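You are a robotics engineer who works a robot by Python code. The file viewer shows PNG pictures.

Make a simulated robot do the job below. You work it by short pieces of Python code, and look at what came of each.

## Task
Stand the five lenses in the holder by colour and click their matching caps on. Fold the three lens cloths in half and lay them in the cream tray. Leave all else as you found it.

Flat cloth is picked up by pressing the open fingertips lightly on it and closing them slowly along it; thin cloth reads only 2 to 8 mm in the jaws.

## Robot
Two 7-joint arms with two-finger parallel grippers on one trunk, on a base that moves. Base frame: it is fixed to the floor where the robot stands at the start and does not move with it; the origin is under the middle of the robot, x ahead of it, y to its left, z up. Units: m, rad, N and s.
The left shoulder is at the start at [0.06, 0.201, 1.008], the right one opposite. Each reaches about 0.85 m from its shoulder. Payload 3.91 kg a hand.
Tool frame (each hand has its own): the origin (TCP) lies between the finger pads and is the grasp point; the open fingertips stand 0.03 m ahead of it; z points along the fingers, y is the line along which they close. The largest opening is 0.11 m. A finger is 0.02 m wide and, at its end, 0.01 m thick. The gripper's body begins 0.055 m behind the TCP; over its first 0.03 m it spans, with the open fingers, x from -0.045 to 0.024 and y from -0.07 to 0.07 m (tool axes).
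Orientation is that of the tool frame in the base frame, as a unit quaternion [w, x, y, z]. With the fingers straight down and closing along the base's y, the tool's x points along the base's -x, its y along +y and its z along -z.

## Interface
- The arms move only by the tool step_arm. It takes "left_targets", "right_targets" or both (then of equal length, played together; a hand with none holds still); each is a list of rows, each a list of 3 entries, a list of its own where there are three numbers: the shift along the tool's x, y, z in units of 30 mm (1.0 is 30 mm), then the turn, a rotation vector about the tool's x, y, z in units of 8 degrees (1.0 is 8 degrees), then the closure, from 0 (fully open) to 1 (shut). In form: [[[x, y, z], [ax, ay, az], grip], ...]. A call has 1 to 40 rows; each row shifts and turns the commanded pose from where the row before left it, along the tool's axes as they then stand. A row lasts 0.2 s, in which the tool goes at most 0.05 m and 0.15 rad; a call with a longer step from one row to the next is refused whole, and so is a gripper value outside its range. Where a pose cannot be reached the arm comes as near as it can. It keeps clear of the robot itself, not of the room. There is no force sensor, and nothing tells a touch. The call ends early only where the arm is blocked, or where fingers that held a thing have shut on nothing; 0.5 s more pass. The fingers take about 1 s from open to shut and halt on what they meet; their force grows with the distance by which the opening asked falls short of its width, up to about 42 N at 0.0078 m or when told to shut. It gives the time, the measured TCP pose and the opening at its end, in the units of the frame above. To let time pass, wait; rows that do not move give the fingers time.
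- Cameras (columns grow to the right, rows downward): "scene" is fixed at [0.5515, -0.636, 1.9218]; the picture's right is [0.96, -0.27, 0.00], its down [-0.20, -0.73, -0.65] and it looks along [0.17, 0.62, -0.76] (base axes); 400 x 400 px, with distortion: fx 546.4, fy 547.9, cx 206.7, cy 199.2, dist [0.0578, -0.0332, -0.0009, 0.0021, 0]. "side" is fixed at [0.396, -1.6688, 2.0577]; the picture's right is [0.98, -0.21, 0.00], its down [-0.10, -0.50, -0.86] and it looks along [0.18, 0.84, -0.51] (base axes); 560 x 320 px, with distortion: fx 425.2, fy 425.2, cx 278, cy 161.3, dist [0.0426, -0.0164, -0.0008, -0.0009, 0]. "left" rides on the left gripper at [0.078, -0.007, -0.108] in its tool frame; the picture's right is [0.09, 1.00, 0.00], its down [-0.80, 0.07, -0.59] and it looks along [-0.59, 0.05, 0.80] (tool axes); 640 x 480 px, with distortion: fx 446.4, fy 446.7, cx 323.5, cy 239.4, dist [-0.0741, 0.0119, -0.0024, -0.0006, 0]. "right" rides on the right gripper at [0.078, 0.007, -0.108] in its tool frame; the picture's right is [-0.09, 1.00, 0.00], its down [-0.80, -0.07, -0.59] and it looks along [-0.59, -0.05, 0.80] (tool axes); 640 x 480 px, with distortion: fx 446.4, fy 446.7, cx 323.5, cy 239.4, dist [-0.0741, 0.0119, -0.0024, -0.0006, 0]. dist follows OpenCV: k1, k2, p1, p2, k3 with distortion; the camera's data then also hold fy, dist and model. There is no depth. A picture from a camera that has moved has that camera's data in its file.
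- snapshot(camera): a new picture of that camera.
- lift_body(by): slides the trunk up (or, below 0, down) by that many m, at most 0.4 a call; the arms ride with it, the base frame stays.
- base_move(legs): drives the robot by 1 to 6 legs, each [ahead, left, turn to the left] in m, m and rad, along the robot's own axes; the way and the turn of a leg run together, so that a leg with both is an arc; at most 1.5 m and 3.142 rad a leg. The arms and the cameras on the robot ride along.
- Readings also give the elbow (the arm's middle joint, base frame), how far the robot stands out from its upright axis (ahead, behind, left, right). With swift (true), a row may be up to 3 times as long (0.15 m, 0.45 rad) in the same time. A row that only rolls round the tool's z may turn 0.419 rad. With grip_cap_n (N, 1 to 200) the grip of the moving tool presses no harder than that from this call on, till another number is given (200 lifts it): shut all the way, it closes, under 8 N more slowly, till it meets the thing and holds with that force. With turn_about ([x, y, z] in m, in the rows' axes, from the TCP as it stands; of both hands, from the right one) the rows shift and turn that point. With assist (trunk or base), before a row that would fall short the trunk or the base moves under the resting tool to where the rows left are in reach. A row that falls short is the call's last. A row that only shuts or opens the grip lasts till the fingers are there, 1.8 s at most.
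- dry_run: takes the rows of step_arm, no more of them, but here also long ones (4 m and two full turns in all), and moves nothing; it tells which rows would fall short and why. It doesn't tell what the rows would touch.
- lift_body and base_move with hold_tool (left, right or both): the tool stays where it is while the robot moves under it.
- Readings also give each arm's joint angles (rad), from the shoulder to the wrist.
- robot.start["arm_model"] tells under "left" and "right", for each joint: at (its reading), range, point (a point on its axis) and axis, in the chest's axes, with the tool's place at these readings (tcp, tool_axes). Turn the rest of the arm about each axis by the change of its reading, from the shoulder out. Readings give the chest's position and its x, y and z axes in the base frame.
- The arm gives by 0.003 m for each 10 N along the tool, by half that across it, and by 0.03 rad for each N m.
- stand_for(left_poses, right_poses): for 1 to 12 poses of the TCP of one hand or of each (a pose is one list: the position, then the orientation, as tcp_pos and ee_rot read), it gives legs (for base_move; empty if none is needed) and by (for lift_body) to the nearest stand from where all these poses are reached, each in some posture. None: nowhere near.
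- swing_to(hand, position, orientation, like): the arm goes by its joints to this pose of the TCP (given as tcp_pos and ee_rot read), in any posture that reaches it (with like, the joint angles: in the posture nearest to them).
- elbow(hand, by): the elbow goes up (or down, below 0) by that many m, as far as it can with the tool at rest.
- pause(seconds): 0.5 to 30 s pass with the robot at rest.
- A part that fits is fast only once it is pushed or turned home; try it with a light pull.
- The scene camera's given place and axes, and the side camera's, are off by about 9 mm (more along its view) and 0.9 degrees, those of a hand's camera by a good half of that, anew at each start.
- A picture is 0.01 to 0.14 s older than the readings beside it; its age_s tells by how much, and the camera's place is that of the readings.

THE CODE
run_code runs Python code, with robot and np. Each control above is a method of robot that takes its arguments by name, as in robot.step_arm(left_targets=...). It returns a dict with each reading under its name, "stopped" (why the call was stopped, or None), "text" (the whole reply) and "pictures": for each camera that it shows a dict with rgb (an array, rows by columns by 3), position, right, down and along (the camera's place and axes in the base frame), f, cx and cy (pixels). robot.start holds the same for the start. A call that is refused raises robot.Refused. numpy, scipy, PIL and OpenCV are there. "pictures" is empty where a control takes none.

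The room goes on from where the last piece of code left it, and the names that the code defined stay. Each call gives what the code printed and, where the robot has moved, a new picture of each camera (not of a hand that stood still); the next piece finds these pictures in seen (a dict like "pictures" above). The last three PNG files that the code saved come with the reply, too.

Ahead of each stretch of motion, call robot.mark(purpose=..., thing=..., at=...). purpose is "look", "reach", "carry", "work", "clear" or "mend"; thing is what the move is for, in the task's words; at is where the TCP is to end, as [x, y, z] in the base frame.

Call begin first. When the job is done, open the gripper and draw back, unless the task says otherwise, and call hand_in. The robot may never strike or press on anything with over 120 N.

Request:
begin()

```text
The code runs in /workdir/runs/start0.
t: 0.0
left_tcp_pos: [0.4406, 0.2774, 1.0643]
left_ee_rot: [0.001, 0.0, 1.0, 0.0]
left_grip_width: 0.11
left_joint angles: [-0.028, 0.215, 0.028, 1.543, -0.361, 1.412, 0.117]
left_elbow: [0.132, 0.313, 1.319]
right_tcp_pos: [0.4338, -0.1011, 1.0505]
right_ee_rot: [-0.001, 0.0, 1.0, -0.001]
right_grip_width: 0.11
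right_joint angles: [-0.634, 0.382, -0.244, 1.578, -0.239, 1.339, 0.471]
right_elbow: [0.162, -0.239, 1.328]
trunk travel left (down, up): [-0.452, 0.138]
robot x, y, heading: [-0.0002, -0.0001, 0.002]
stands out: [0.48, 0.29, 0.38, 0.31]
chest position: [0.0016, 0.0004, 1.0078]
chest axes: [[1.0, 0.0, -0.0016], [0.0, 1.0, -0.0004], [0.0016, 0.0004, 1.0]]
at 0 s; pictures: scene, right, left, side
```

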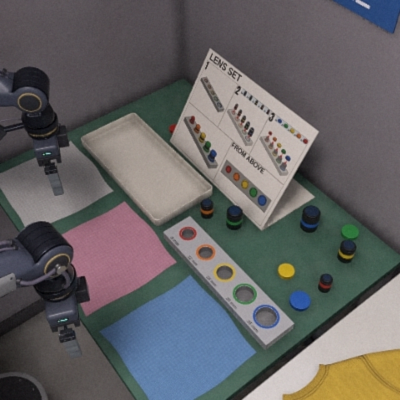

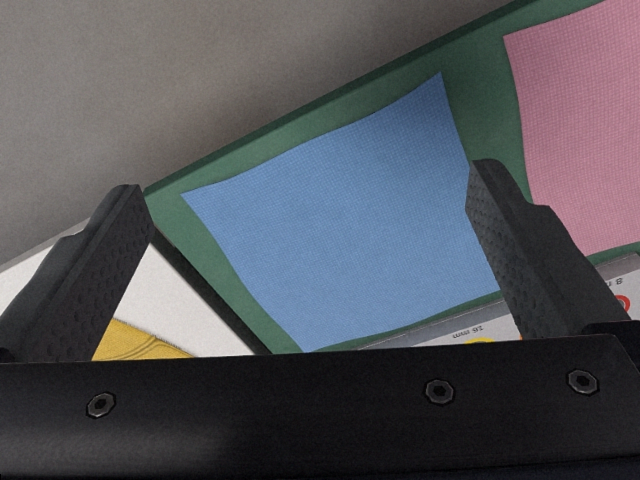

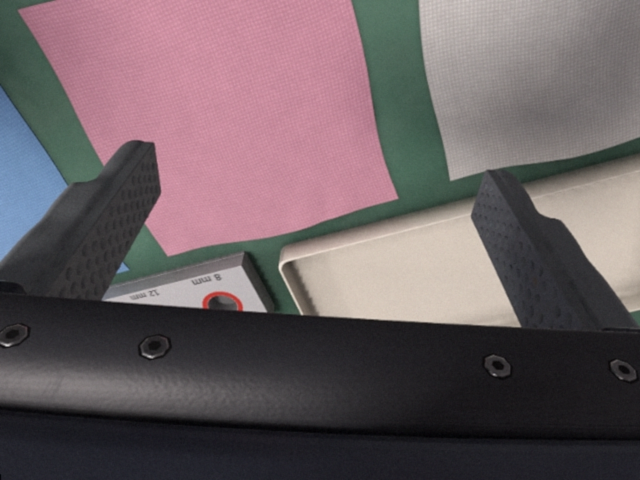

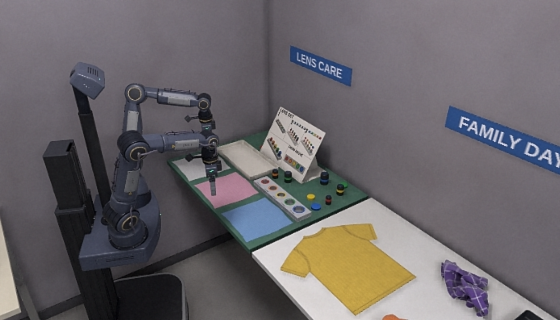

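```python
import numpy as np, cv2, os, json
from PIL import Image
S=robot.start
print(S.keys())
for k,v in S.items():
    if k not in('pictures','text'): print(k,v)
for k,p in S['pictures'].items():
    print(k,{a:(b if a!='rgb' else b.shape) for a,b in p.items()})
def up(rgb,name,box=None,s=3):
    im=Image.fromarray(np.asarray(rgb).astype(np.uint8))
    if box: im=im.crop(box)
    im=im.resize((im.width*s,im.height*s),Image.BICUBIC); im.save(name)
up(S['pictures']['scene']['rgb'],'a.png',None,3)
up(S['pictures']['scene']['rgb'],'b.png',(160,40,400,360),5)
up(S['pictures']['side']['rgb'],'c.png',(150,80,400,280),5)
print(os.listdir('.'))
```

```text
dict_keys(['stopped', 'text', 't', 'left_tcp_pos', 'left_ee_rot', 'left_grip_width', 'left_joint angles', 'left_elbow', 'right_tcp_pos', 'right_ee_rot', 'right_grip_width', 'right_joint angles', 'right_elbow', 'trunk travel left (down, up)', 'robot x, y, heading', 'stands out', 'chest position', 'chest axes', 'pictures', 'arm_model'])
stopped None
t 0.0
left_tcp_pos [0.4406, 0.2774, 1.0643]
left_ee_rot [0.001, 0.0, 1.0, 0.0]
left_grip_width 0.11
left_joint angles [-0.028, 0.215, 0.028, 1.543, -0.361, 1.412, 0.117]
left_elbow [0.132, 0.313, 1.319]
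right_tcp_pos [0.4338, -0.1011, 1.0505]
right_ee_rot [-0.001, 0.0, 1.0, -0.001]
right_grip_width 0.11
right_joint angles [-0.634, 0.382, -0.244, 1.578, -0.239, 1.339, 0.471]
right_elbow [0.162, -0.239, 1.328]
trunk travel left (down, up) [-0.452, 0.138]
robot x, y, heading [-0.0002, -0.0001, 0.002]
stands out [0.48, 0.29, 0.38, 0.31]
chest position [0.0016, 0.0004, 1.0078]
chest axes [[1.0, 0.0, -0.0016], [0.0, 1.0, -0.0004], [0.0016, 0.0004, 1.0]]
arm_model {'left': {'at': [-0.02793, 0.21537, 0.02705, 1.54217, -0.36076, 1.41162, 0.11624], 'range': [[-2.25147, 2.25147], [-1.46608, 2.05949], [-2.56563, 2.56563], [0.03491, 2.6529], [-2.86234, 2.86234], [-2.00713, 2.00713], [-3.00197, 3.00197]], 'point': [[0.0586, 0.1459, -0.1508], [0.0584, 0.201, 0.0004], [0.0799, 0.2343, 0.0937], [0.1301, 0.3122, 0.3114], [0.228, 0.3007, 0.2961], [0.4362, 0.2763, 0.2634], [0.4366, 0.2764, 0.1934]], 'axis': [[-0.0015, 0.3425, 0.9395], [0.0286, 0.9391, -0.3423], [-0.2121, -0.329, -0.9202], [0.055, 0.9361, -0.3473], [-0.9814, 0.1149, 0.1541], [0.1165, 0.9932, 0.0015], [-0.0046, -0.001, 1.0]], 'slides': [False, False, False, False, False, False, False], 'tcp': [0.4372, 0.2765, 0.0584], 'tool_axes': [[-1.0, 0.0006, -0.0046], [0.0006, 1.0, 0.001], [0.0046, 0.001, -1.0]]}, 'right': {'at': [-0.63303, 0.38205, -0.2447, 1.57743, -0.23911, 1.33919, 0.47106], 'range': [[-2.25147, 2.25147], [-1.46608, 2.05949], [-2.56563, 2.56563], [0.03491, 2.6529], [-2.86234, 2.86234], [-2.00713, 2.00713], [-3.00197, 3.00197]], 'point': [[0.0586, -0.1466, -0.1509], [0.0584, -0.2018, 0.0002], [0.0887, -0.2131, 0.0963], [0.1594, -0.2395, 0.3206], [0.2461, -0.1954, 0.2977], [0.4301, -0.1017, 0.2492], [0.4302, -0.1018, 0.1792]], 'axis': [[0.0015, 0.3433, -0.9392], [-0.592, 0.7572, 0.2758], [0.2991, -0.1114, 0.9477], [-0.3932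, 0.8906, 0.2287], [0.8675, 0.4417, -0.2288], [-0.4542, 0.8909, -0.002], [0.0016, -0.0014, -1.0]], 'slides': [False, False, False, False, False, False, False], 'tcp': [0.4304, -0.1019, 0.0442], 'tool_axes': [[-1.0, -0.0003, -0.0016], [-0.0003, 1.0, -0.0014], [0.0016, -0.0014, -1.0]]}}
scene {'position': array([ 0.5515, -0.636 ,  1.9218]), 'right': array([ 0.9641, -0.2656,  0.    ]), 'down': array([-0.2024, -0.7348, -0.6474]), 'along': array([ 0.1719,  0.6241, -0.7622]), 'f': 546.4, 'cx': 206.7, 'cy': 199.2, 'fy': 547.9, 'dist': array([ 0.0578, -0.0332, -0.0009,  0.0021,  0.    ]), 'model': 'radial', 'age_s': 0.092, 'rgb': (400, 400, 3)}
right {'position': array([ 0.3563, -0.0943,  1.1598]), 'right': array([ 0.0881,  0.9961, -0.0013]), 'down': array([ 0.802 , -0.0701,  0.5931]), 'along': array([ 0.5908, -0.0533, -0.8051]), 'f': 446.4, 'cx': 323.5, 'cy': 239.4, 'fy': 446.7, 'dist': array([-0.0741,  0.0119, -0.0024, -0.0006,  0.    ]), 'model': 'radial', 'age_s': 0.085, 'rgb': (480, 640, 3)}
left {'position': array([0.3617, 0.2703, 1.1728]), 'right': array([-0.087 ,  0.9962,  0.0012]), 'down': array([0.8005, 0.0692, 0.5954]), 'along': array([ 0.5931,  0.0528, -0.8034]), 'f': 446.4, 'cx': 323.5, 'cy': 239.4, 'fy': 446.7, 'dist': array([-0.0741,  0.0119, -0.0024, -0.0006,  0.    ]), 'model': 'radial', 'age_s': 0.083, 'rgb': (480, 640, 3)}
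side {'position': array([ 0.396 , -1.6688,  2.0577]), 'right': array([ 0.9786, -0.206 ,  0.    ]), 'down': array([-0.1046, -0.4972, -0.8613]), 'along': array([ 0.1774,  0.8428, -0.5081]), 'f': 425.2, 'cx': 278.0, 'cy': 161.3, 'fy': 425.2, 'dist': array([ 0.0426, -0.0164, -0.0008, -0.0009,  0.    ]), 'model': 'radial', 'age_s': 0.103, 'rgb': (320, 560, 3)}
['now.json', '.link', '.new', 'a.png', '.mark', 'c.png', '.shown', 'printed.txt', 'pics', 'b.png']
at 0 s; pictures: a.png, b.png, c.png
```

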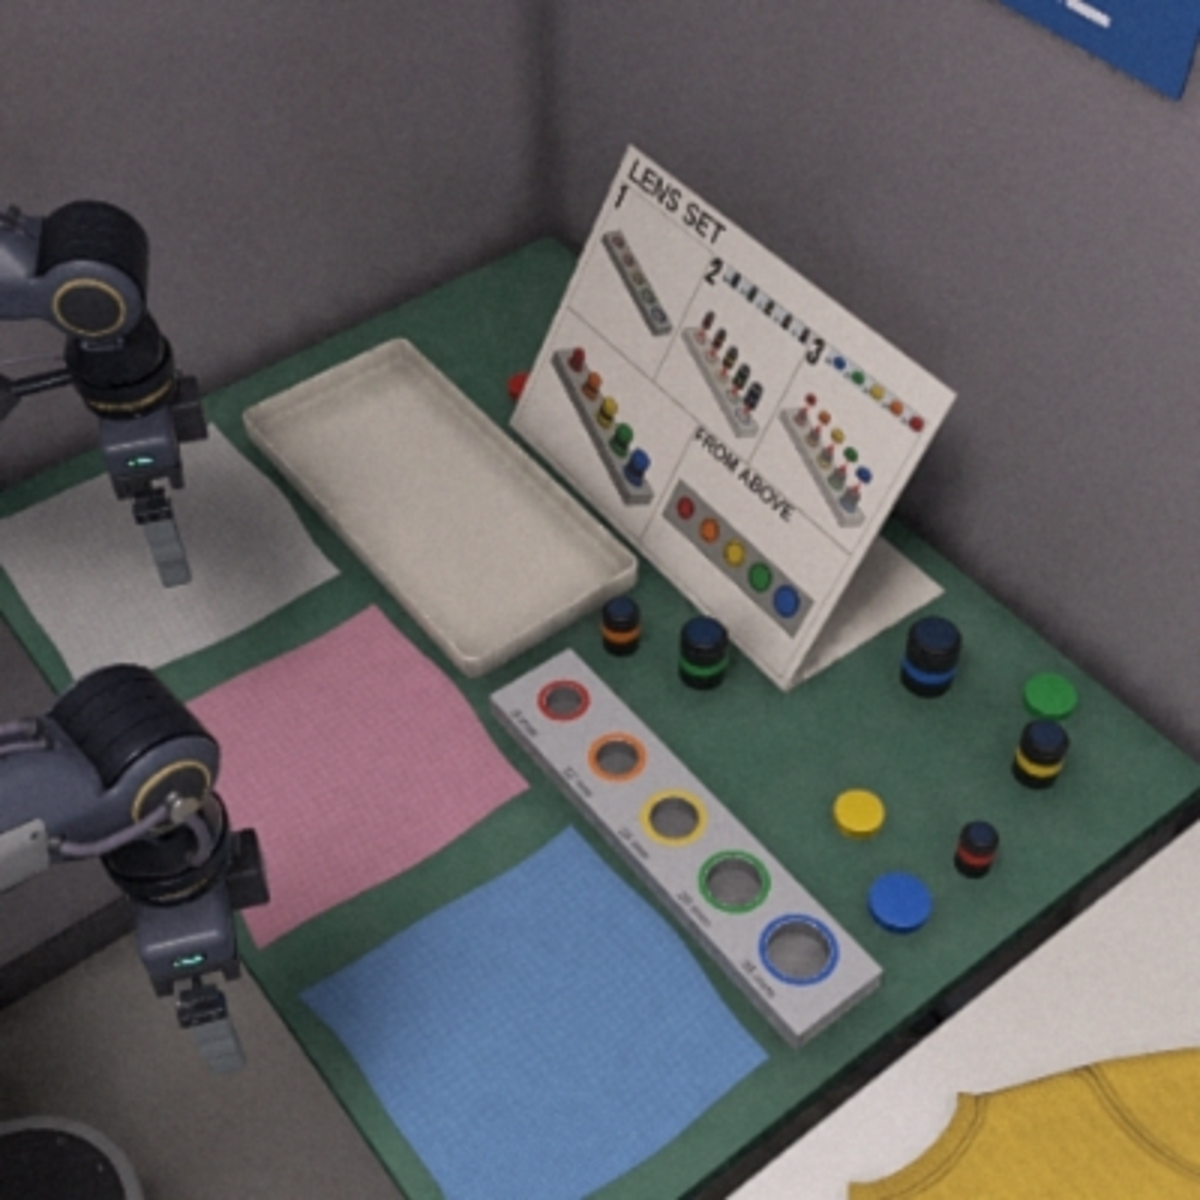

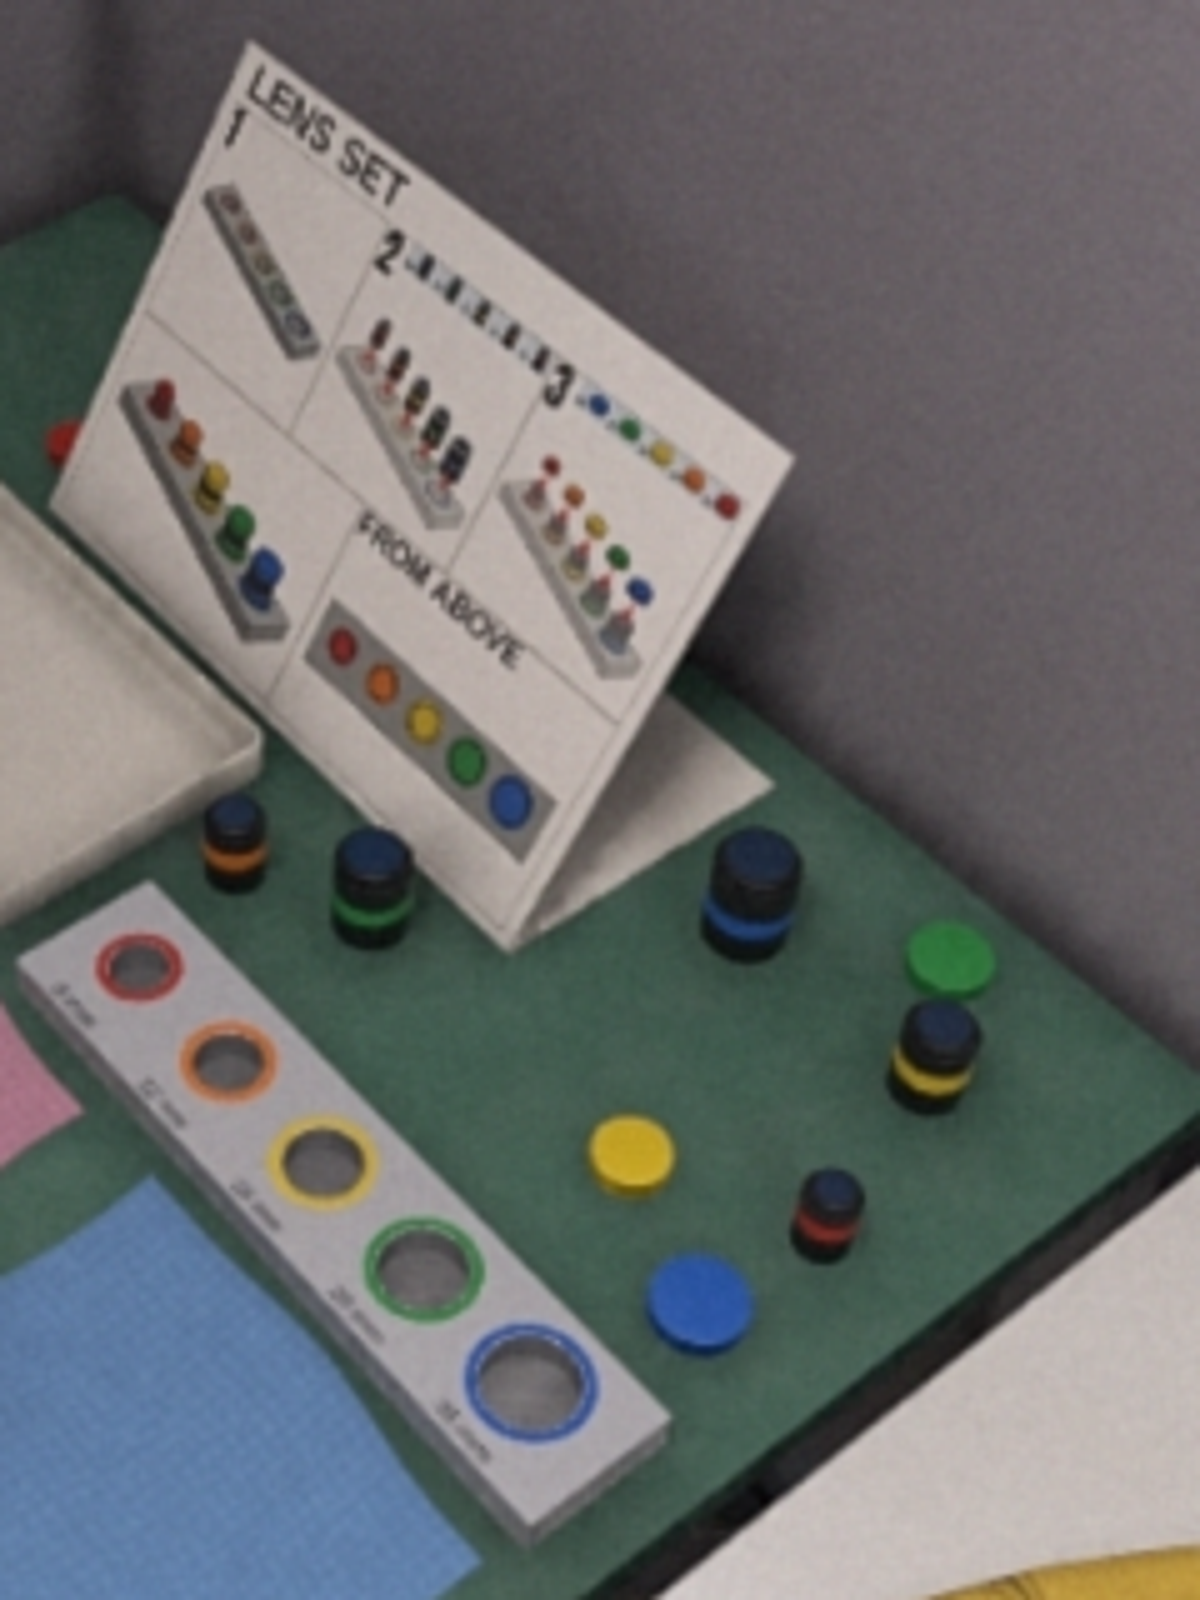

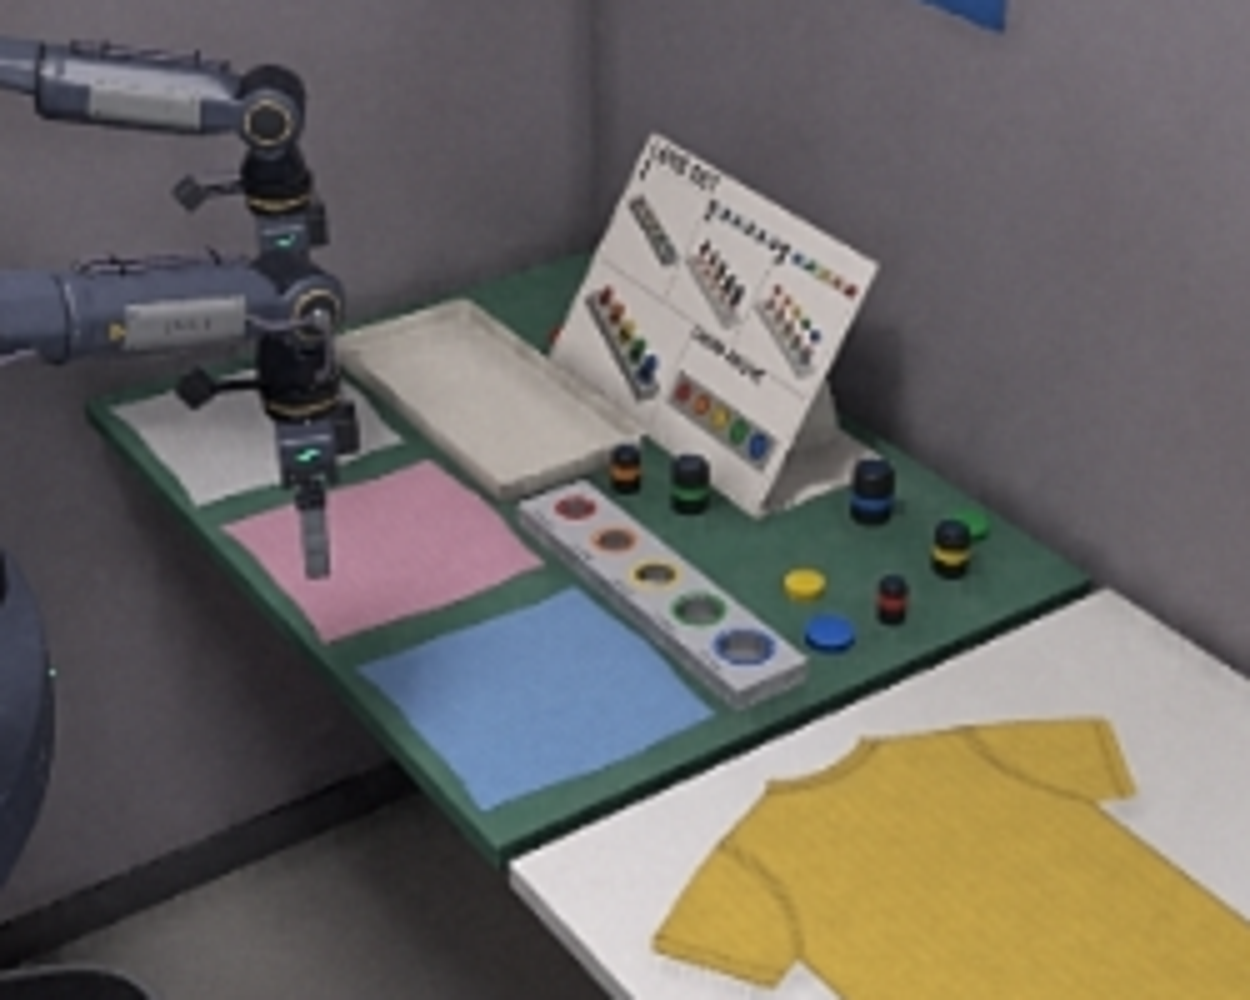

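```python
from scipy.spatial.transform import Rotation as Rot
from scipy.optimize import least_squares
def avg(cam,n=4):
    ps=[robot.snapshot(camera=cam)['pictures'][cam] for i in range(n)]
    p=dict(ps[-1]); p['rgb']=np.mean([q['rgb'].astype(float) for q in ps],0); return p
def KK(p): return np.array([[p['f'],0,p['cx']],[0,p['fy'],p['cy']],[0,0,1.]])
def RR(p): return np.array([p['right'],p['down'],p['along']],float)
def ray(p,uv):
    x=cv2.undistortPoints(np.array(uv,float).reshape(-1,1,2),KK(p),np.array(p['dist'],float)).reshape(-1,2)
    d=np.c_[x,np.ones(len(x))]@RR(p); return d/np.linalg.norm(d,axis=1)[:,None]
def onz(p,uv,z):
    d=ray(p,uv); o=np.array(p['position']); return np.squeeze(o+d*((z-o[2])/d[:,2])[:,None])
def proj(p,X):
    X=(np.array(X,float).reshape(-1,3)-p['position'])@RR(p).T
    return np.squeeze(cv2.projectPoints(X,np.zeros(3),np.zeros(3),KK(p),np.array(p['dist'],float))[0])
def tri(obs):
    A=np.zeros((3,3));b=np.zeros(3)
    for p,uv in obs:
        d=ray(p,uv)[0];M=np.eye(3)-np.outer(d,d);A+=M;b+=M@p['position']
    X=np.linalg.solve(A,b)
    return X,[np.round(proj(p,X)-uv,1) for p,uv in obs]
P0={c:avg(c,6) for c in['scene','side','left','right']}
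up(P0['left']['rgb'],'a.png',None,2);up(P0['right']['rgb'],'b.png',None,2)
up(P0['scene']['rgb'],'c.png',(100,40,340,280),5)
np.set_printoptions(precision=4,suppress=True,linewidth=160)
sc,sd,L,Rr=[P0[c] for c in['scene','side','left','right']]
f3=lambda x,y:((x+.5)/3-.5,(y+.5)/3-.5)
f5=lambda x,y:((x+.5)/5-.5+150,(y+.5)/5-.5+80)
print('pink A',tri([(sc,f3(375,604)),(sd,f5(429,461)),(L,(398,198))]))
print('pink B',tri([(sc,f3(530,788)),(sd,f5(544,566)),(L,(168,256))]))
print('pink C',tri([(sc,f3(260,948)),(sd,f5(328,641)),(L,(19,10)),(Rr,(503,35))]))
print('blue D',tri([(sc,f3(300,996)),(sd,f5(357,665)),(Rr,(441,71))]))
print('blue E',tri([(sc,f3(768,1057)),(sd,f5(715,714)),(Rr,(305,353))]))
```

```text
pink A (array([0.5859, 0.3608, 0.7874]), [array([-2.8, -3.7]), array([1.2, 1.1]), array([-4.6, -2.2])])
pink B (array([0.6765, 0.1232, 0.7933]), [array([-2.3, -3.5]), array([1.3, 1.1]), array([-3.9, -2.2])])
pink C (array([0.4417, 0.0344, 0.7959]), [array([-3.3, -3.4]), array([0.2, 1.5]), array([-0.9,  6. ]), array([-3.5,  1.6])])
blue D (array([ 0.4666, -0.0161,  0.802 ]), [array([-3.2, -3.9]), array([0.4, 1.3]), array([-6.3,  5. ])])
blue E (array([ 0.7874, -0.159 ,  0.8049]), [array([-2.4, -2.6]), array([0.9, 0.7]), array([-2.7,  0.4])])
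at 0 s; pictures: a.png, b.png, c.png
```

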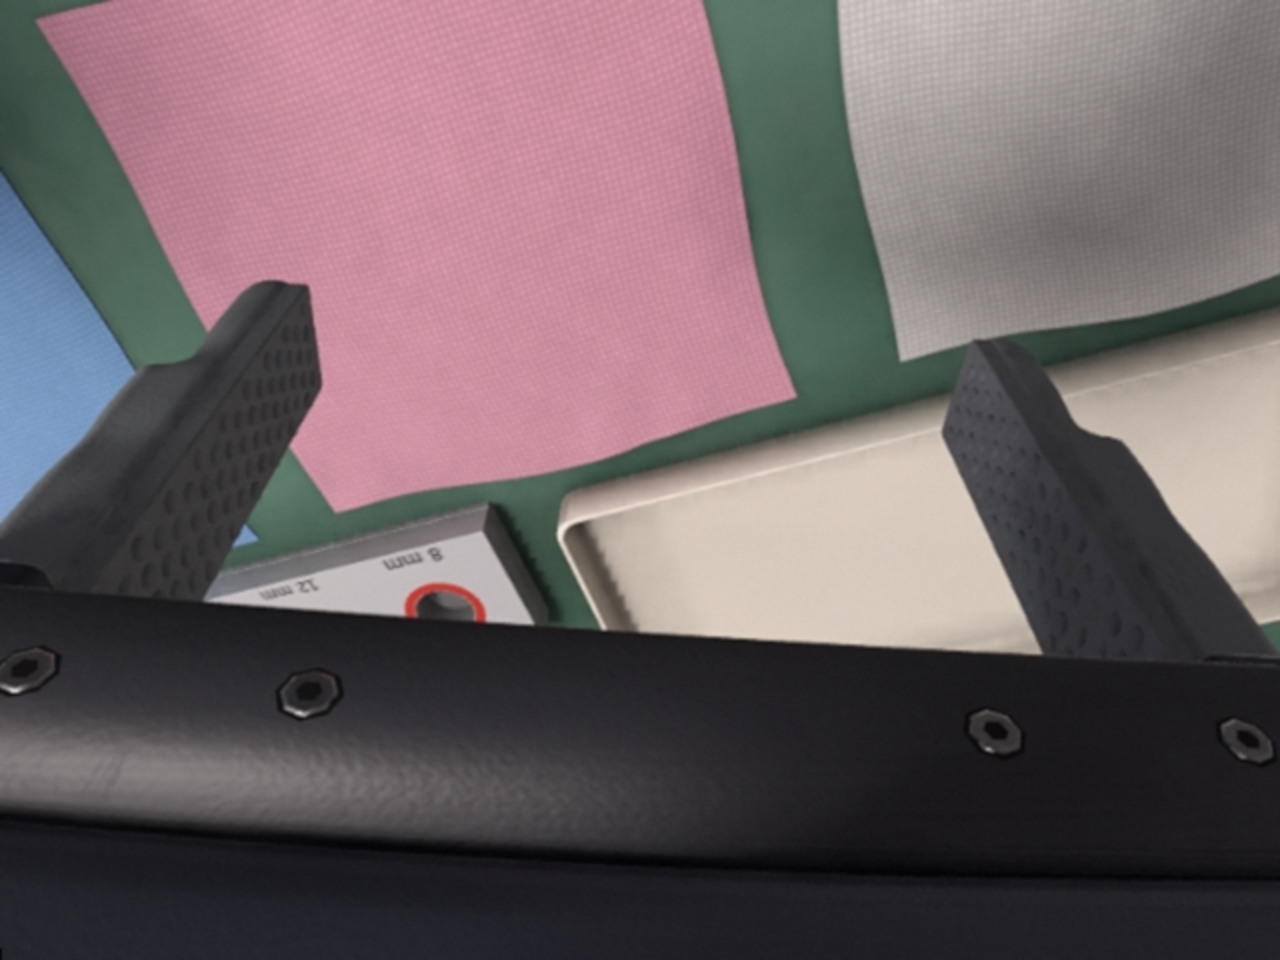

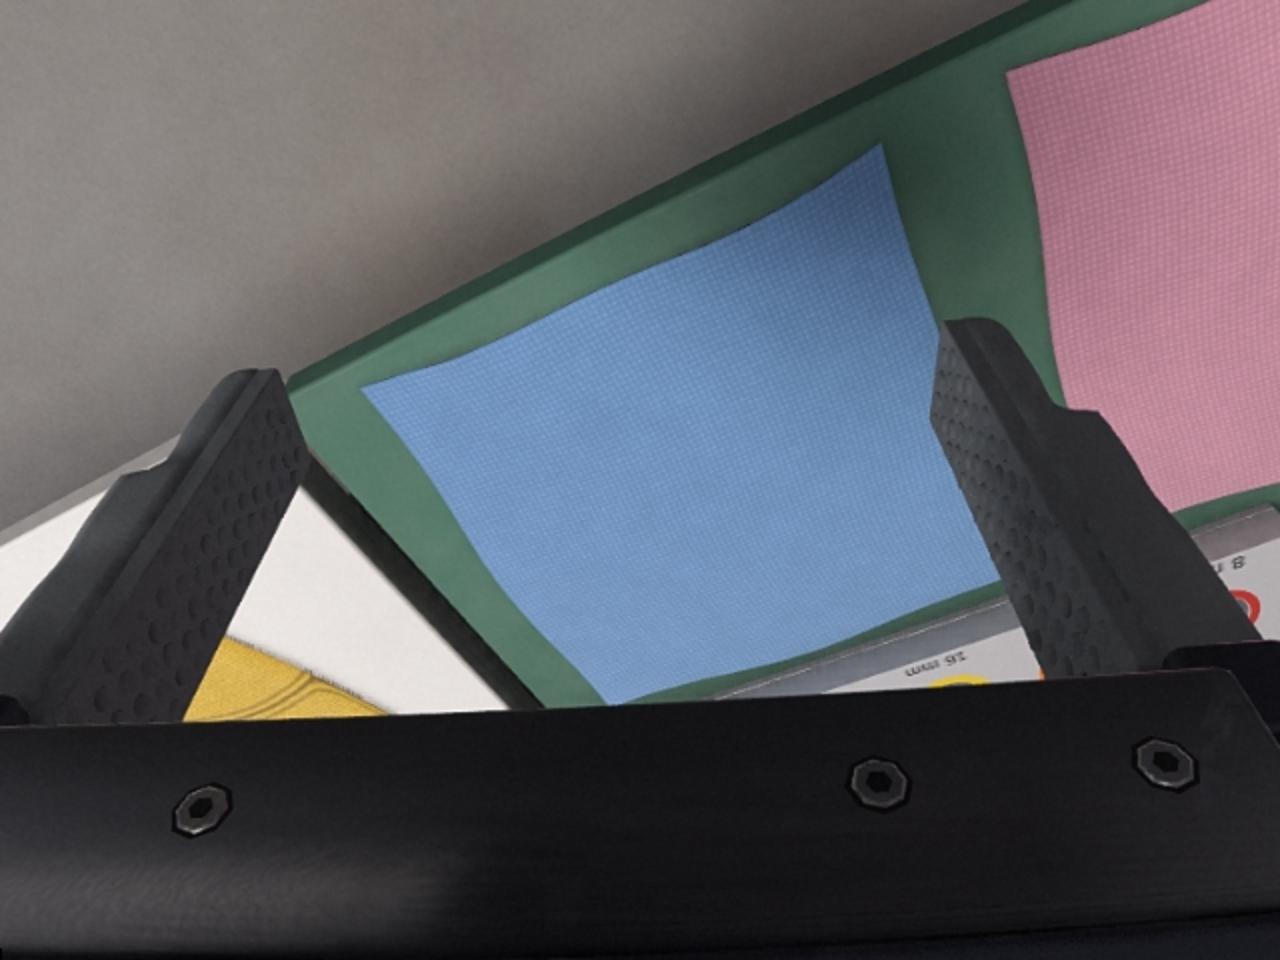

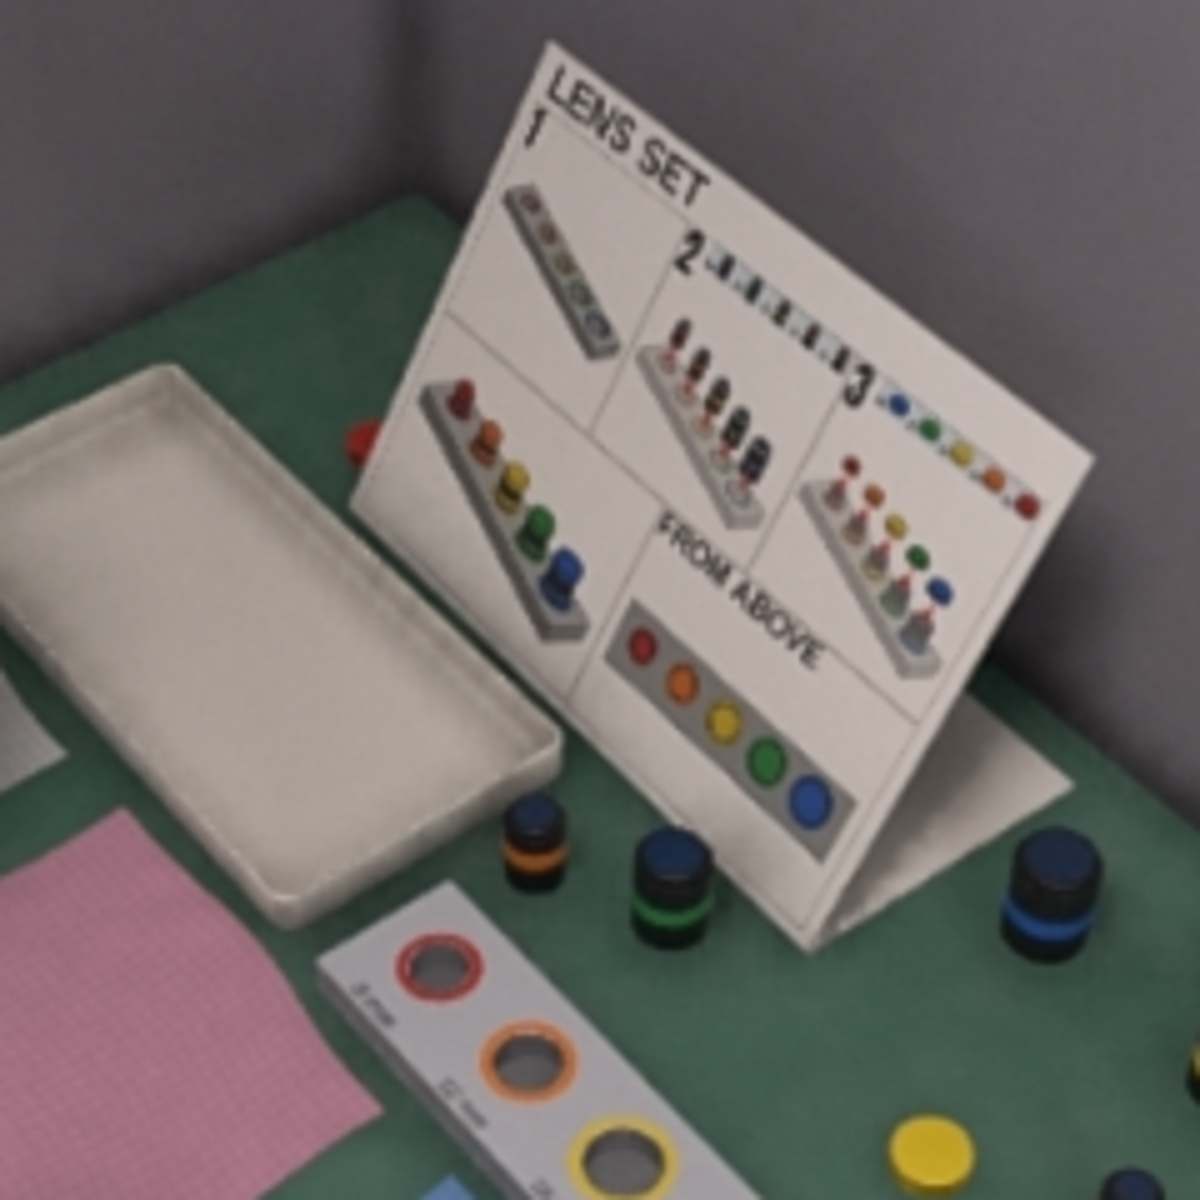

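```python
f2=lambda x,y:((x+.5)/2-.5,(y+.5)/2-.5)
fb=lambda x,y:((x+.5)/5-.5+160,(y+.5)/5-.5+40)
fc=lambda x,y:((x+.5)/5-.5+100,(y+.5)/5-.5+40)
OB={
'pinkA':dict(scene=fc(122,806),side=f5(429,461),left=f2(797,397),t=1),
'pinkB':dict(scene=fc(384,1111),side=f5(544,566),left=f2(336,513),t=1),
'pinkC':dict(scene=f3(260,948),side=f5(328,641),left=f2(36,19),right=f2(1006,72),t=1),
'pinkD':dict(side=f5(220,526),t=1),
'blueD':dict(scene=f3(300,996),side=f5(357,665),right=f2(882,142),t=1),
'blueB':dict(scene=f3(768,1057),side=f5(715,714),right=f2(611,708),t=1),
'blueA':dict(scene=fb(152,1175),side=f5(574,590),left=f2(259,541),t=1),
'blueC':dict(side=f5(483,809),right=f2(360,387),t=1),
'greyB':dict(scene=fc(68,753),side=f5(403,439),left=f2(900,362),t=1),
'greyC':dict(side=f5(197,505),t=1),
'greyD':dict(side=f5(110,408),t=1),
'greyA':dict(scene=f3(213,425),t=1),
'holdNL':dict(scene=fc(317,962),side=f5(517,503),left=f2(483,531)),
'holdFL':dict(scene=fc(449,880),side=f5(583,479)),
'holdFR':dict(scene=fb(671,1417),side=f5(806,660)),
'holdNR':dict(scene=fb(529,1521),side=f5(741,692)),
'hRed':dict(scene=fb(139,967),side=f5(575,507),left=f2(445,609)),
'hOr':dict(scene=fb(228,1061),side=f5(614,539)),
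'hYe':dict(scene=fb(322,1162),side=f5(655,573)),
'hGr':dict(scene=fb(424,1269),side=f5(699,609)),
'hBl':dict(scene=fb(531,1383),side=f5(745,647)),
'signTL':dict(scene=fc(550,39),side=f5(653,132)),
'signTR':dict(scene=fc(1096,457),side=f5(879,263)),
'signBR':dict(scene=fc(811,952),side=f5(758,517),t=1),
'signBL':dict(scene=fc(350,507),t=1),
'signBack':dict(scene=fc(1075,785),t=1),
'tabNR':dict(side=f5(500,851),right=f2(296,392),t=1),
'tabNL':dict(side=f5(86,405),t=1),
'tabFR':dict(side=f5(1092,577),scene=fb(1203,1080),t=1),
'tabFL':dict(scene=fc(420,190),t=1),
'lOr':dict(scene=fb(236,814),side=f5(626,453)),
'lGr':dict(scene=fb(374,852),side=f5(690,463)),
'lBl':dict(scene=fb(757,856),side=f5(874,468)),
'lYe':dict(scene=fb(941,1023),side=f5(953,528)),
'lRe':dict(scene=fb(833,1189),side=f5(894,583)),
'cYe':dict(scene=fb(632,1151),side=f5(805,581)),
'cBl':dict(scene=fb(701,1298),side=f5(830,630)),
'cGr':dict(scene=fb(951,956),side=f5(969,519)),
'cRe':dict(scene=fc(374,438),t=1),
'trayNR':dict(scene=fc(287,908),side=f5(503,487),left=f2(556,527)),
'trayFR':dict(scene=fc(566,738),side=f5(645,438)),
'trayFL':dict(scene=fc(171,362),side=f5(466,299)),
'trayNL':dict(scene=f3(241,414),side=f5(331,335)),
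}
def pert(p,d):
    q=dict(p);R=Rot.from_rotvec(d[3:]).as_matrix()
    q['position']=p['position']+d[:3]
    for k in('right','down','along'): q[k]=R@p[k]
    return q
cams=['scene','side','left','right'];names=list(OB)
X0=[onz(P0[[c for c in cams if c in OB[n]][0]],OB[n][[c for c in cams if c in OB[n]][0]],0.8) for n in names]
def res(x):
    r=[];C={c:pert(P0[c],x[6*i:6*i+6]) for i,c in enumerate(cams)};zt=x[24];X=x[25:].reshape(-1,3)
    for i,c in enumerate(cams):
        k=1 if i<2 else .55
        r+=list(x[6*i:6*i+3]/(.006*k))+list(x[6*i+3:6*i+6]/(.01*k))
    for n,Xi in zip(names,X):
        for c in cams:
            if c in OB[n]: r+=list((proj(C[c],Xi)-OB[n][c])/(.5 if c in('scene','side') else 1))
        if OB[n].get('t'): r.append((Xi[2]-zt)/.001)
    return np.array(r)
so=least_squares(res,np.r_[np.zeros(24),.8,np.ravel(X0)],loss='soft_l1')
print(so.x[:24].reshape(4,6),so.x[24],so.cost)
C0={c:pert(P0[c],so.x[6*i:6*i+6]) for i,c in enumerate(cams)}
W=dict(zip(names,so.x[25:].reshape(-1,3)))
for n in names: print(n,W[n])
```

```text
[[-0.0038  0.0017  0.0132  0.0063  0.0022  0.0048]
 [-0.0042 -0.     -0.      0.0012 -0.0016 -0.0011]
 [ 0.0016 -0.003  -0.0016 -0.0019  0.0008  0.0018]
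 [ 0.0006  0.002  -0.0002  0.0009  0.0033  0.0081]] 0.8033633485897476 26.474724351475892
pinkA [0.5787 0.3585 0.8034]
pinkB [0.6712 0.1279 0.8032]
pinkC [0.4374 0.0372 0.8035]
pinkD [0.3458 0.2689 0.8034]
blueD [ 0.4614 -0.0089  0.8032]
blueB [ 0.7857 -0.149   0.8039]
blueA [0.6949 0.0826 0.8033]
blueC [ 0.5531 -0.2414  0.8038]
greyB [0.5556 0.4037 0.8036]
greyC [0.3233 0.3153 0.8034]
greyD [0.2314 0.5453 0.8034]
greyA [0.4633 0.6327 0.8034]
holdNL [0.6563 0.21   0.8269]
holdFL [0.7333 0.2417 0.8289]
holdFR [ 0.8833 -0.1168  0.8289]
holdNR [ 0.8082 -0.1448  0.8232]
hRed [0.7144 0.1887 0.8274]
hOr [0.7431 0.1195 0.8302]
hYe [0.7713 0.0511 0.8302]
hGr [ 0.8006 -0.0169  0.8294]
hBl [ 0.8295 -0.0846  0.8282]
signTL [0.8904 0.6169 1.0623]
signTR [1.0438 0.2164 1.0696]
signBR [0.908  0.1658 0.8034]
signBL [0.7496 0.5563 0.8034]
signBack [1.0836 0.2363 0.8034]
tabNR [ 0.5548 -0.2739  0.8022]
tabNL [0.2043 0.558  0.8034]
tabFR [ 1.213  -0.0001  0.8031]
tabFL [0.8622 0.8443 0.8034]
lOr [0.7853 0.2608 0.8439]
lGr [0.8441 0.2076 0.8561]
lBl [1.0295 0.1504 0.8607]
lYe [1.0784 0.0351 0.8531]
lRe [ 0.994  -0.0341  0.8446]
cYe [0.9212 0.0272 0.8151]
cBl [ 0.9237 -0.0565  0.8141]
cGr [1.1169 0.092  0.8214]
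cRe [0.7772 0.6123 0.8034]
trayNR [0.6486 0.2466 0.8285]
trayFR [0.8215 0.3319 0.8163]
trayFL [0.6668 0.6851 0.8286]
trayNL [0.4938 0.5961 0.8436]
at 0 s; pictures: none, as the robot has not moved
```

```python
TH=np.radians(22.7);U=np.array([np.cos(TH),np.sin(TH),0]);V=np.array([-np.sin(TH),np.cos(TH),0]);Z=np.array([0,0,1.])
TM=np.c_[U,V,Z]
def tw(u,v,z): return TM@np.array([u,v,z])
def wt(X): return np.array(X)@TM
for n in names: print(n,wt(W[n]))
def topview(p,z,ur,vr,s=1000,name=None,grid=.05):
    us=np.arange(ur[1],ur[0],-1/s);vs=np.arange(vr[1],vr[0],-1/s)
    uu,vv=np.meshgrid(us,vs,indexing='ij');X=np.stack([uu,vv,np.full_like(uu,z)],-1).reshape(-1,3)@TM.T
    Y=(X-p['position'])@RR(p).T;x=Y[:,0]/Y[:,2];y=Y[:,1]/Y[:,2];r2=x*x+y*y;k=p['dist']
    g=1+k[0]*r2+k[1]*r2*r2
    xd=x*g+2*k[2]*x*y+k[3]*(r2+2*x*x);yd=y*g+k[2]*(r2+2*y*y)+2*k[3]*x*y
    mx=(xd*p['f']+p['cx']);my=(yd*p['fy']+p['cy']);bad=(Y[:,2]<=0)|(r2>1.3);mx[bad]=-9
    im=cv2.remap(np.asarray(p['rgb'],np.float32),mx.reshape(uu.shape).astype(np.float32),my.reshape(uu.shape).astype(np.float32),cv2.INTER_CUBIC)
    im=np.clip(im,0,255).astype(np.uint8).copy()
    if name:
        o=im.copy()
        if grid:
            g_=o.copy()
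            for u in np.arange(np.ceil(ur[0]/grid)*grid,ur[1],grid):
                r=int(round((ur[1]-u)*s));cv2.line(g_,(0,r),(o.shape[1],r),(255,255,255),1);cv2.putText(o,'%.3f'%u,(0,r-2),0,.4,(255,255,0),1)
            for v in np.arange(np.ceil(vr[0]/grid)*grid,vr[1],grid):
                c=int(round((vr[1]-v)*s));cv2.line(g_,(c,0),(c,o.shape[0]),(255,255,255),1);cv2.putText(o,'%.3f'%v,(c+2,12),0,.4,(255,255,0),1)
            o=cv2.addWeighted(o,.75,g_,.25,0)
        Image.fromarray(o).save(name)
    return im
topview(C0['scene'],.803,(.35,1.15),(-.52,.5),1200,'a.png')
up(np.clip(sd['rgb']*1.6,0,255),'b.png',(20,40,300,320),4)
```

```text
pinkA [0.6722 0.1074 0.8034]
pinkB [ 0.6686 -0.141   0.8032]
pinkC [ 0.4179 -0.1345  0.8035]
pinkD [0.4228 0.1146 0.8034]
blueD [ 0.4222 -0.1862  0.8032]
blueB [ 0.6673 -0.4407  0.8039]
blueA [ 0.6729 -0.1919  0.8033]
blueC [ 0.4171 -0.4362  0.8038]
greyB [0.6684 0.158  0.8036]
greyC [0.42   0.1661 0.8034]
greyD [0.4239 0.4138 0.8034]
greyA [0.6715 0.4049 0.8034]
holdNL [ 0.6865 -0.0595  0.8269]
holdFL [ 0.7698 -0.0601  0.8289]
holdFR [ 0.7698 -0.4487  0.8289]
holdNR [ 0.6897 -0.4455  0.8232]
hRed [ 0.7319 -0.1016  0.8274]
hOr [ 0.7317 -0.1765  0.8302]
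hYe [ 0.7313 -0.2505  0.8302]
hGr [ 0.7321 -0.3245  0.8294]
hBl [ 0.7326 -0.3981  0.8282]
signTL [1.0595 0.2255 1.0623]
signTR [ 1.0465 -0.2032  1.0696]
signBR [ 0.9017 -0.1974  0.8034]
signBL [0.9062 0.224  0.8034]
signBack [ 1.0908 -0.2001  0.8034]
tabNR [ 0.4061 -0.4668  0.8022]
tabNL [0.4038 0.4359 0.8034]
tabFR [ 1.119  -0.4682  0.8031]
tabFL [1.1213 0.4461 0.8034]
lOr [ 0.8251 -0.0624  0.8439]
lGr [ 0.8589 -0.1342  0.8561]
lBl [ 1.0078 -0.2586  0.8607]
lYe [ 1.0084 -0.3838  0.8531]
lRe [ 0.9039 -0.4151  0.8446]
cYe [ 0.8604 -0.3304  0.8151]
cBl [ 0.8303 -0.4086  0.8141]
cGr [ 1.0658 -0.3462  0.8214]
cRe [0.9533 0.2649 0.8034]
trayNR [ 0.6935 -0.0228  0.8285]
trayFR [ 0.886  -0.0109  0.8163]
trayFL [0.8795 0.3747 0.8286]
trayNL [0.6856 0.3594 0.8436]
at 0 s; pictures: a.png, b.png
```

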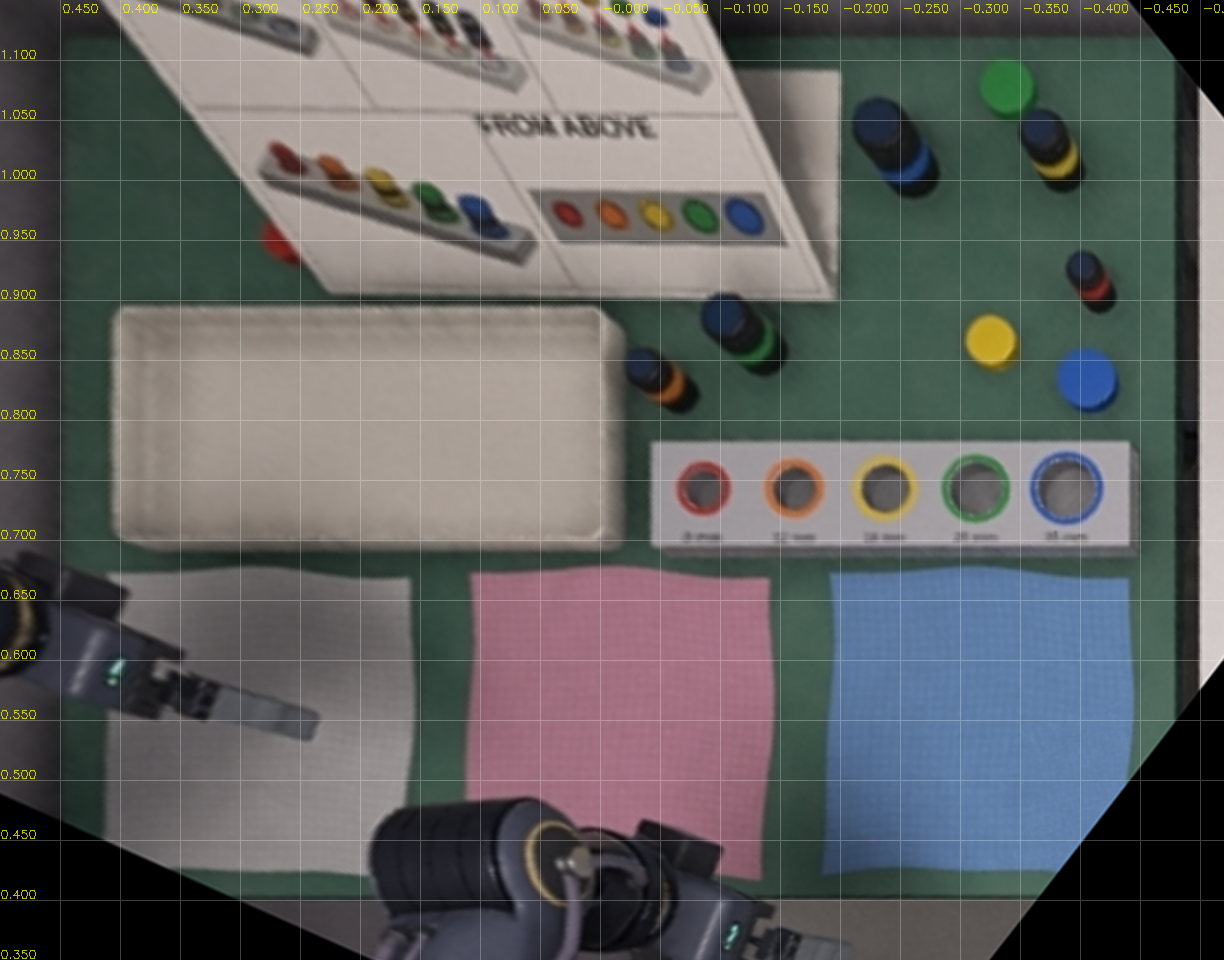

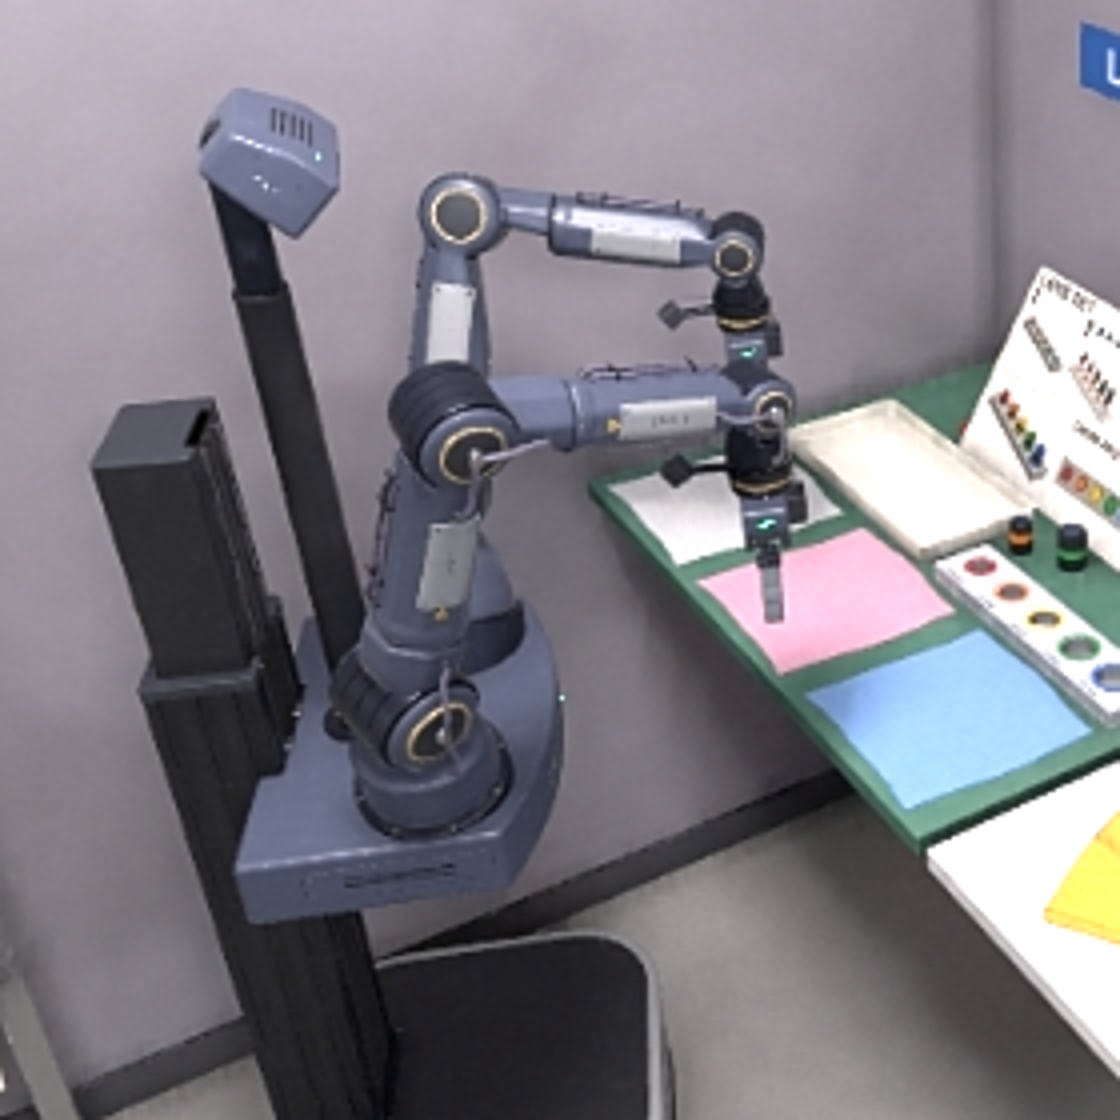

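```python
f4=lambda x,y:((x+.5)/4-.5+20,(y+.5)/4-.5+40)
cs=C0['side']
def onplane(p,uv,n,c):
    d=ray(p,uv)[0];o=p['position'];n=np.array(n,float);return o+d*(c-o@n)/(d@n)
for nm,xy in dict(toprear=(238,870),botrear=(250,922),botfront=(505,885),topfront=(522,835)).items():
    print(nm,[onplane(cs,f4(*xy),[0,1,0],y) for y in(-.22,-.26,-.3)])
print('led',onplane(cs,f4(562,698),[0,1,0],0))
print('shoulder',(proj(cs,[0.06,-0.201,1.008])-[20,40])*4,(proj(cs,[0.06,-0.146,.857])-[20,40])*4)
for xy in[(360,912),(390,1020),(395,1080)]: print('mast',onplane(cs,f4(*xy),[0,1,0],-.05),onplane(cs,f4(*xy),[0,1,0],.05))
for xy in[(620,935),(660,1000),(672,1110),(400,962)]: print('base',[onz(cs,f4(*xy),z) for z in(.2,.25,.3)])
for xy in[(840,797),(600,912),(90,1100)]: print('wall foot',wt(onz(cs,f4(*xy),0)))
print('wall corner',[wt(onplane(C0['scene'],fc(405,60),U,u)) for u in(1.12,1.14,1.16)])
print(tri([(C0['scene'],fc(405,60)),(cs,f5(594,200))]))
up(np.clip(sd['rgb']*1.5,0,255),'b.png',(0,0,560,320),2)
up(np.clip(sd['rgb']*1.5,0,255),'a.png',(50,170,210,320),7)
```

```text
toprear [array([-0.127 , -0.22  ,  0.8334]), array([-0.1127, -0.26  ,  0.8672]), array([-0.0984, -0.3   ,  0.901 ])]
botrear [array([-0.1308, -0.22  ,  0.7622]), array([-0.1164, -0.26  ,  0.7979]), array([-0.1019, -0.3   ,  0.8337])]
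botfront [array([ 0.1227, -0.22  ,  0.7619]), array([ 0.1301, -0.26  ,  0.7977]), array([ 0.1375, -0.3   ,  0.8335])]
topfront [array([ 0.1494, -0.22  ,  0.8271]), array([ 0.1561, -0.26  ,  0.8611]), array([ 0.1628, -0.3   ,  0.8951])]
led [0.1854 0.     0.8365]
shoulder [401.1886 696.348 ] [432.689 778.235]
mast [-0.0738 -0.05    0.6009] [-0.1025  0.05    0.5109]
mast [-0.072  -0.05    0.4205] [-0.1007  0.05    0.3193]
mast [-0.0842 -0.05    0.3166] [-0.1136  0.05    0.209 ]
base [array([0.1775, 0.2645, 0.2   ]), array([0.1832, 0.2124, 0.25  ]), array([0.189 , 0.1604, 0.3   ])]
base [array([0.2327, 0.1246, 0.2   ]), array([0.237 , 0.0763, 0.25  ]), array([0.2413, 0.028 , 0.3   ])]
base [array([ 0.2447, -0.0708,  0.2   ]), array([ 0.2486, -0.1138,  0.25  ]), array([ 0.2526, -0.1568,  0.3   ])]
base [array([-0.1328,  0.2779,  0.2   ]), array([-0.1187,  0.2255,  0.25  ]), array([-0.1046,  0.1731,  0.3   ])]
wall foot [0.7865 0.4699 0.    ]
wall foot [0.3181 0.4446 0.    ]
wall foot [-0.4355  0.5105  0.    ]
wall corner [array([1.12  , 0.455 , 0.9001]), array([1.14  , 0.4841, 0.8761]), array([1.16  , 0.5133, 0.852 ])]
(array([0.8863, 0.9859, 0.8069]), [array([ 0.2, -0. ]), array([-0.1,  0. ])])
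at 0 s; pictures: b.png, a.png
```

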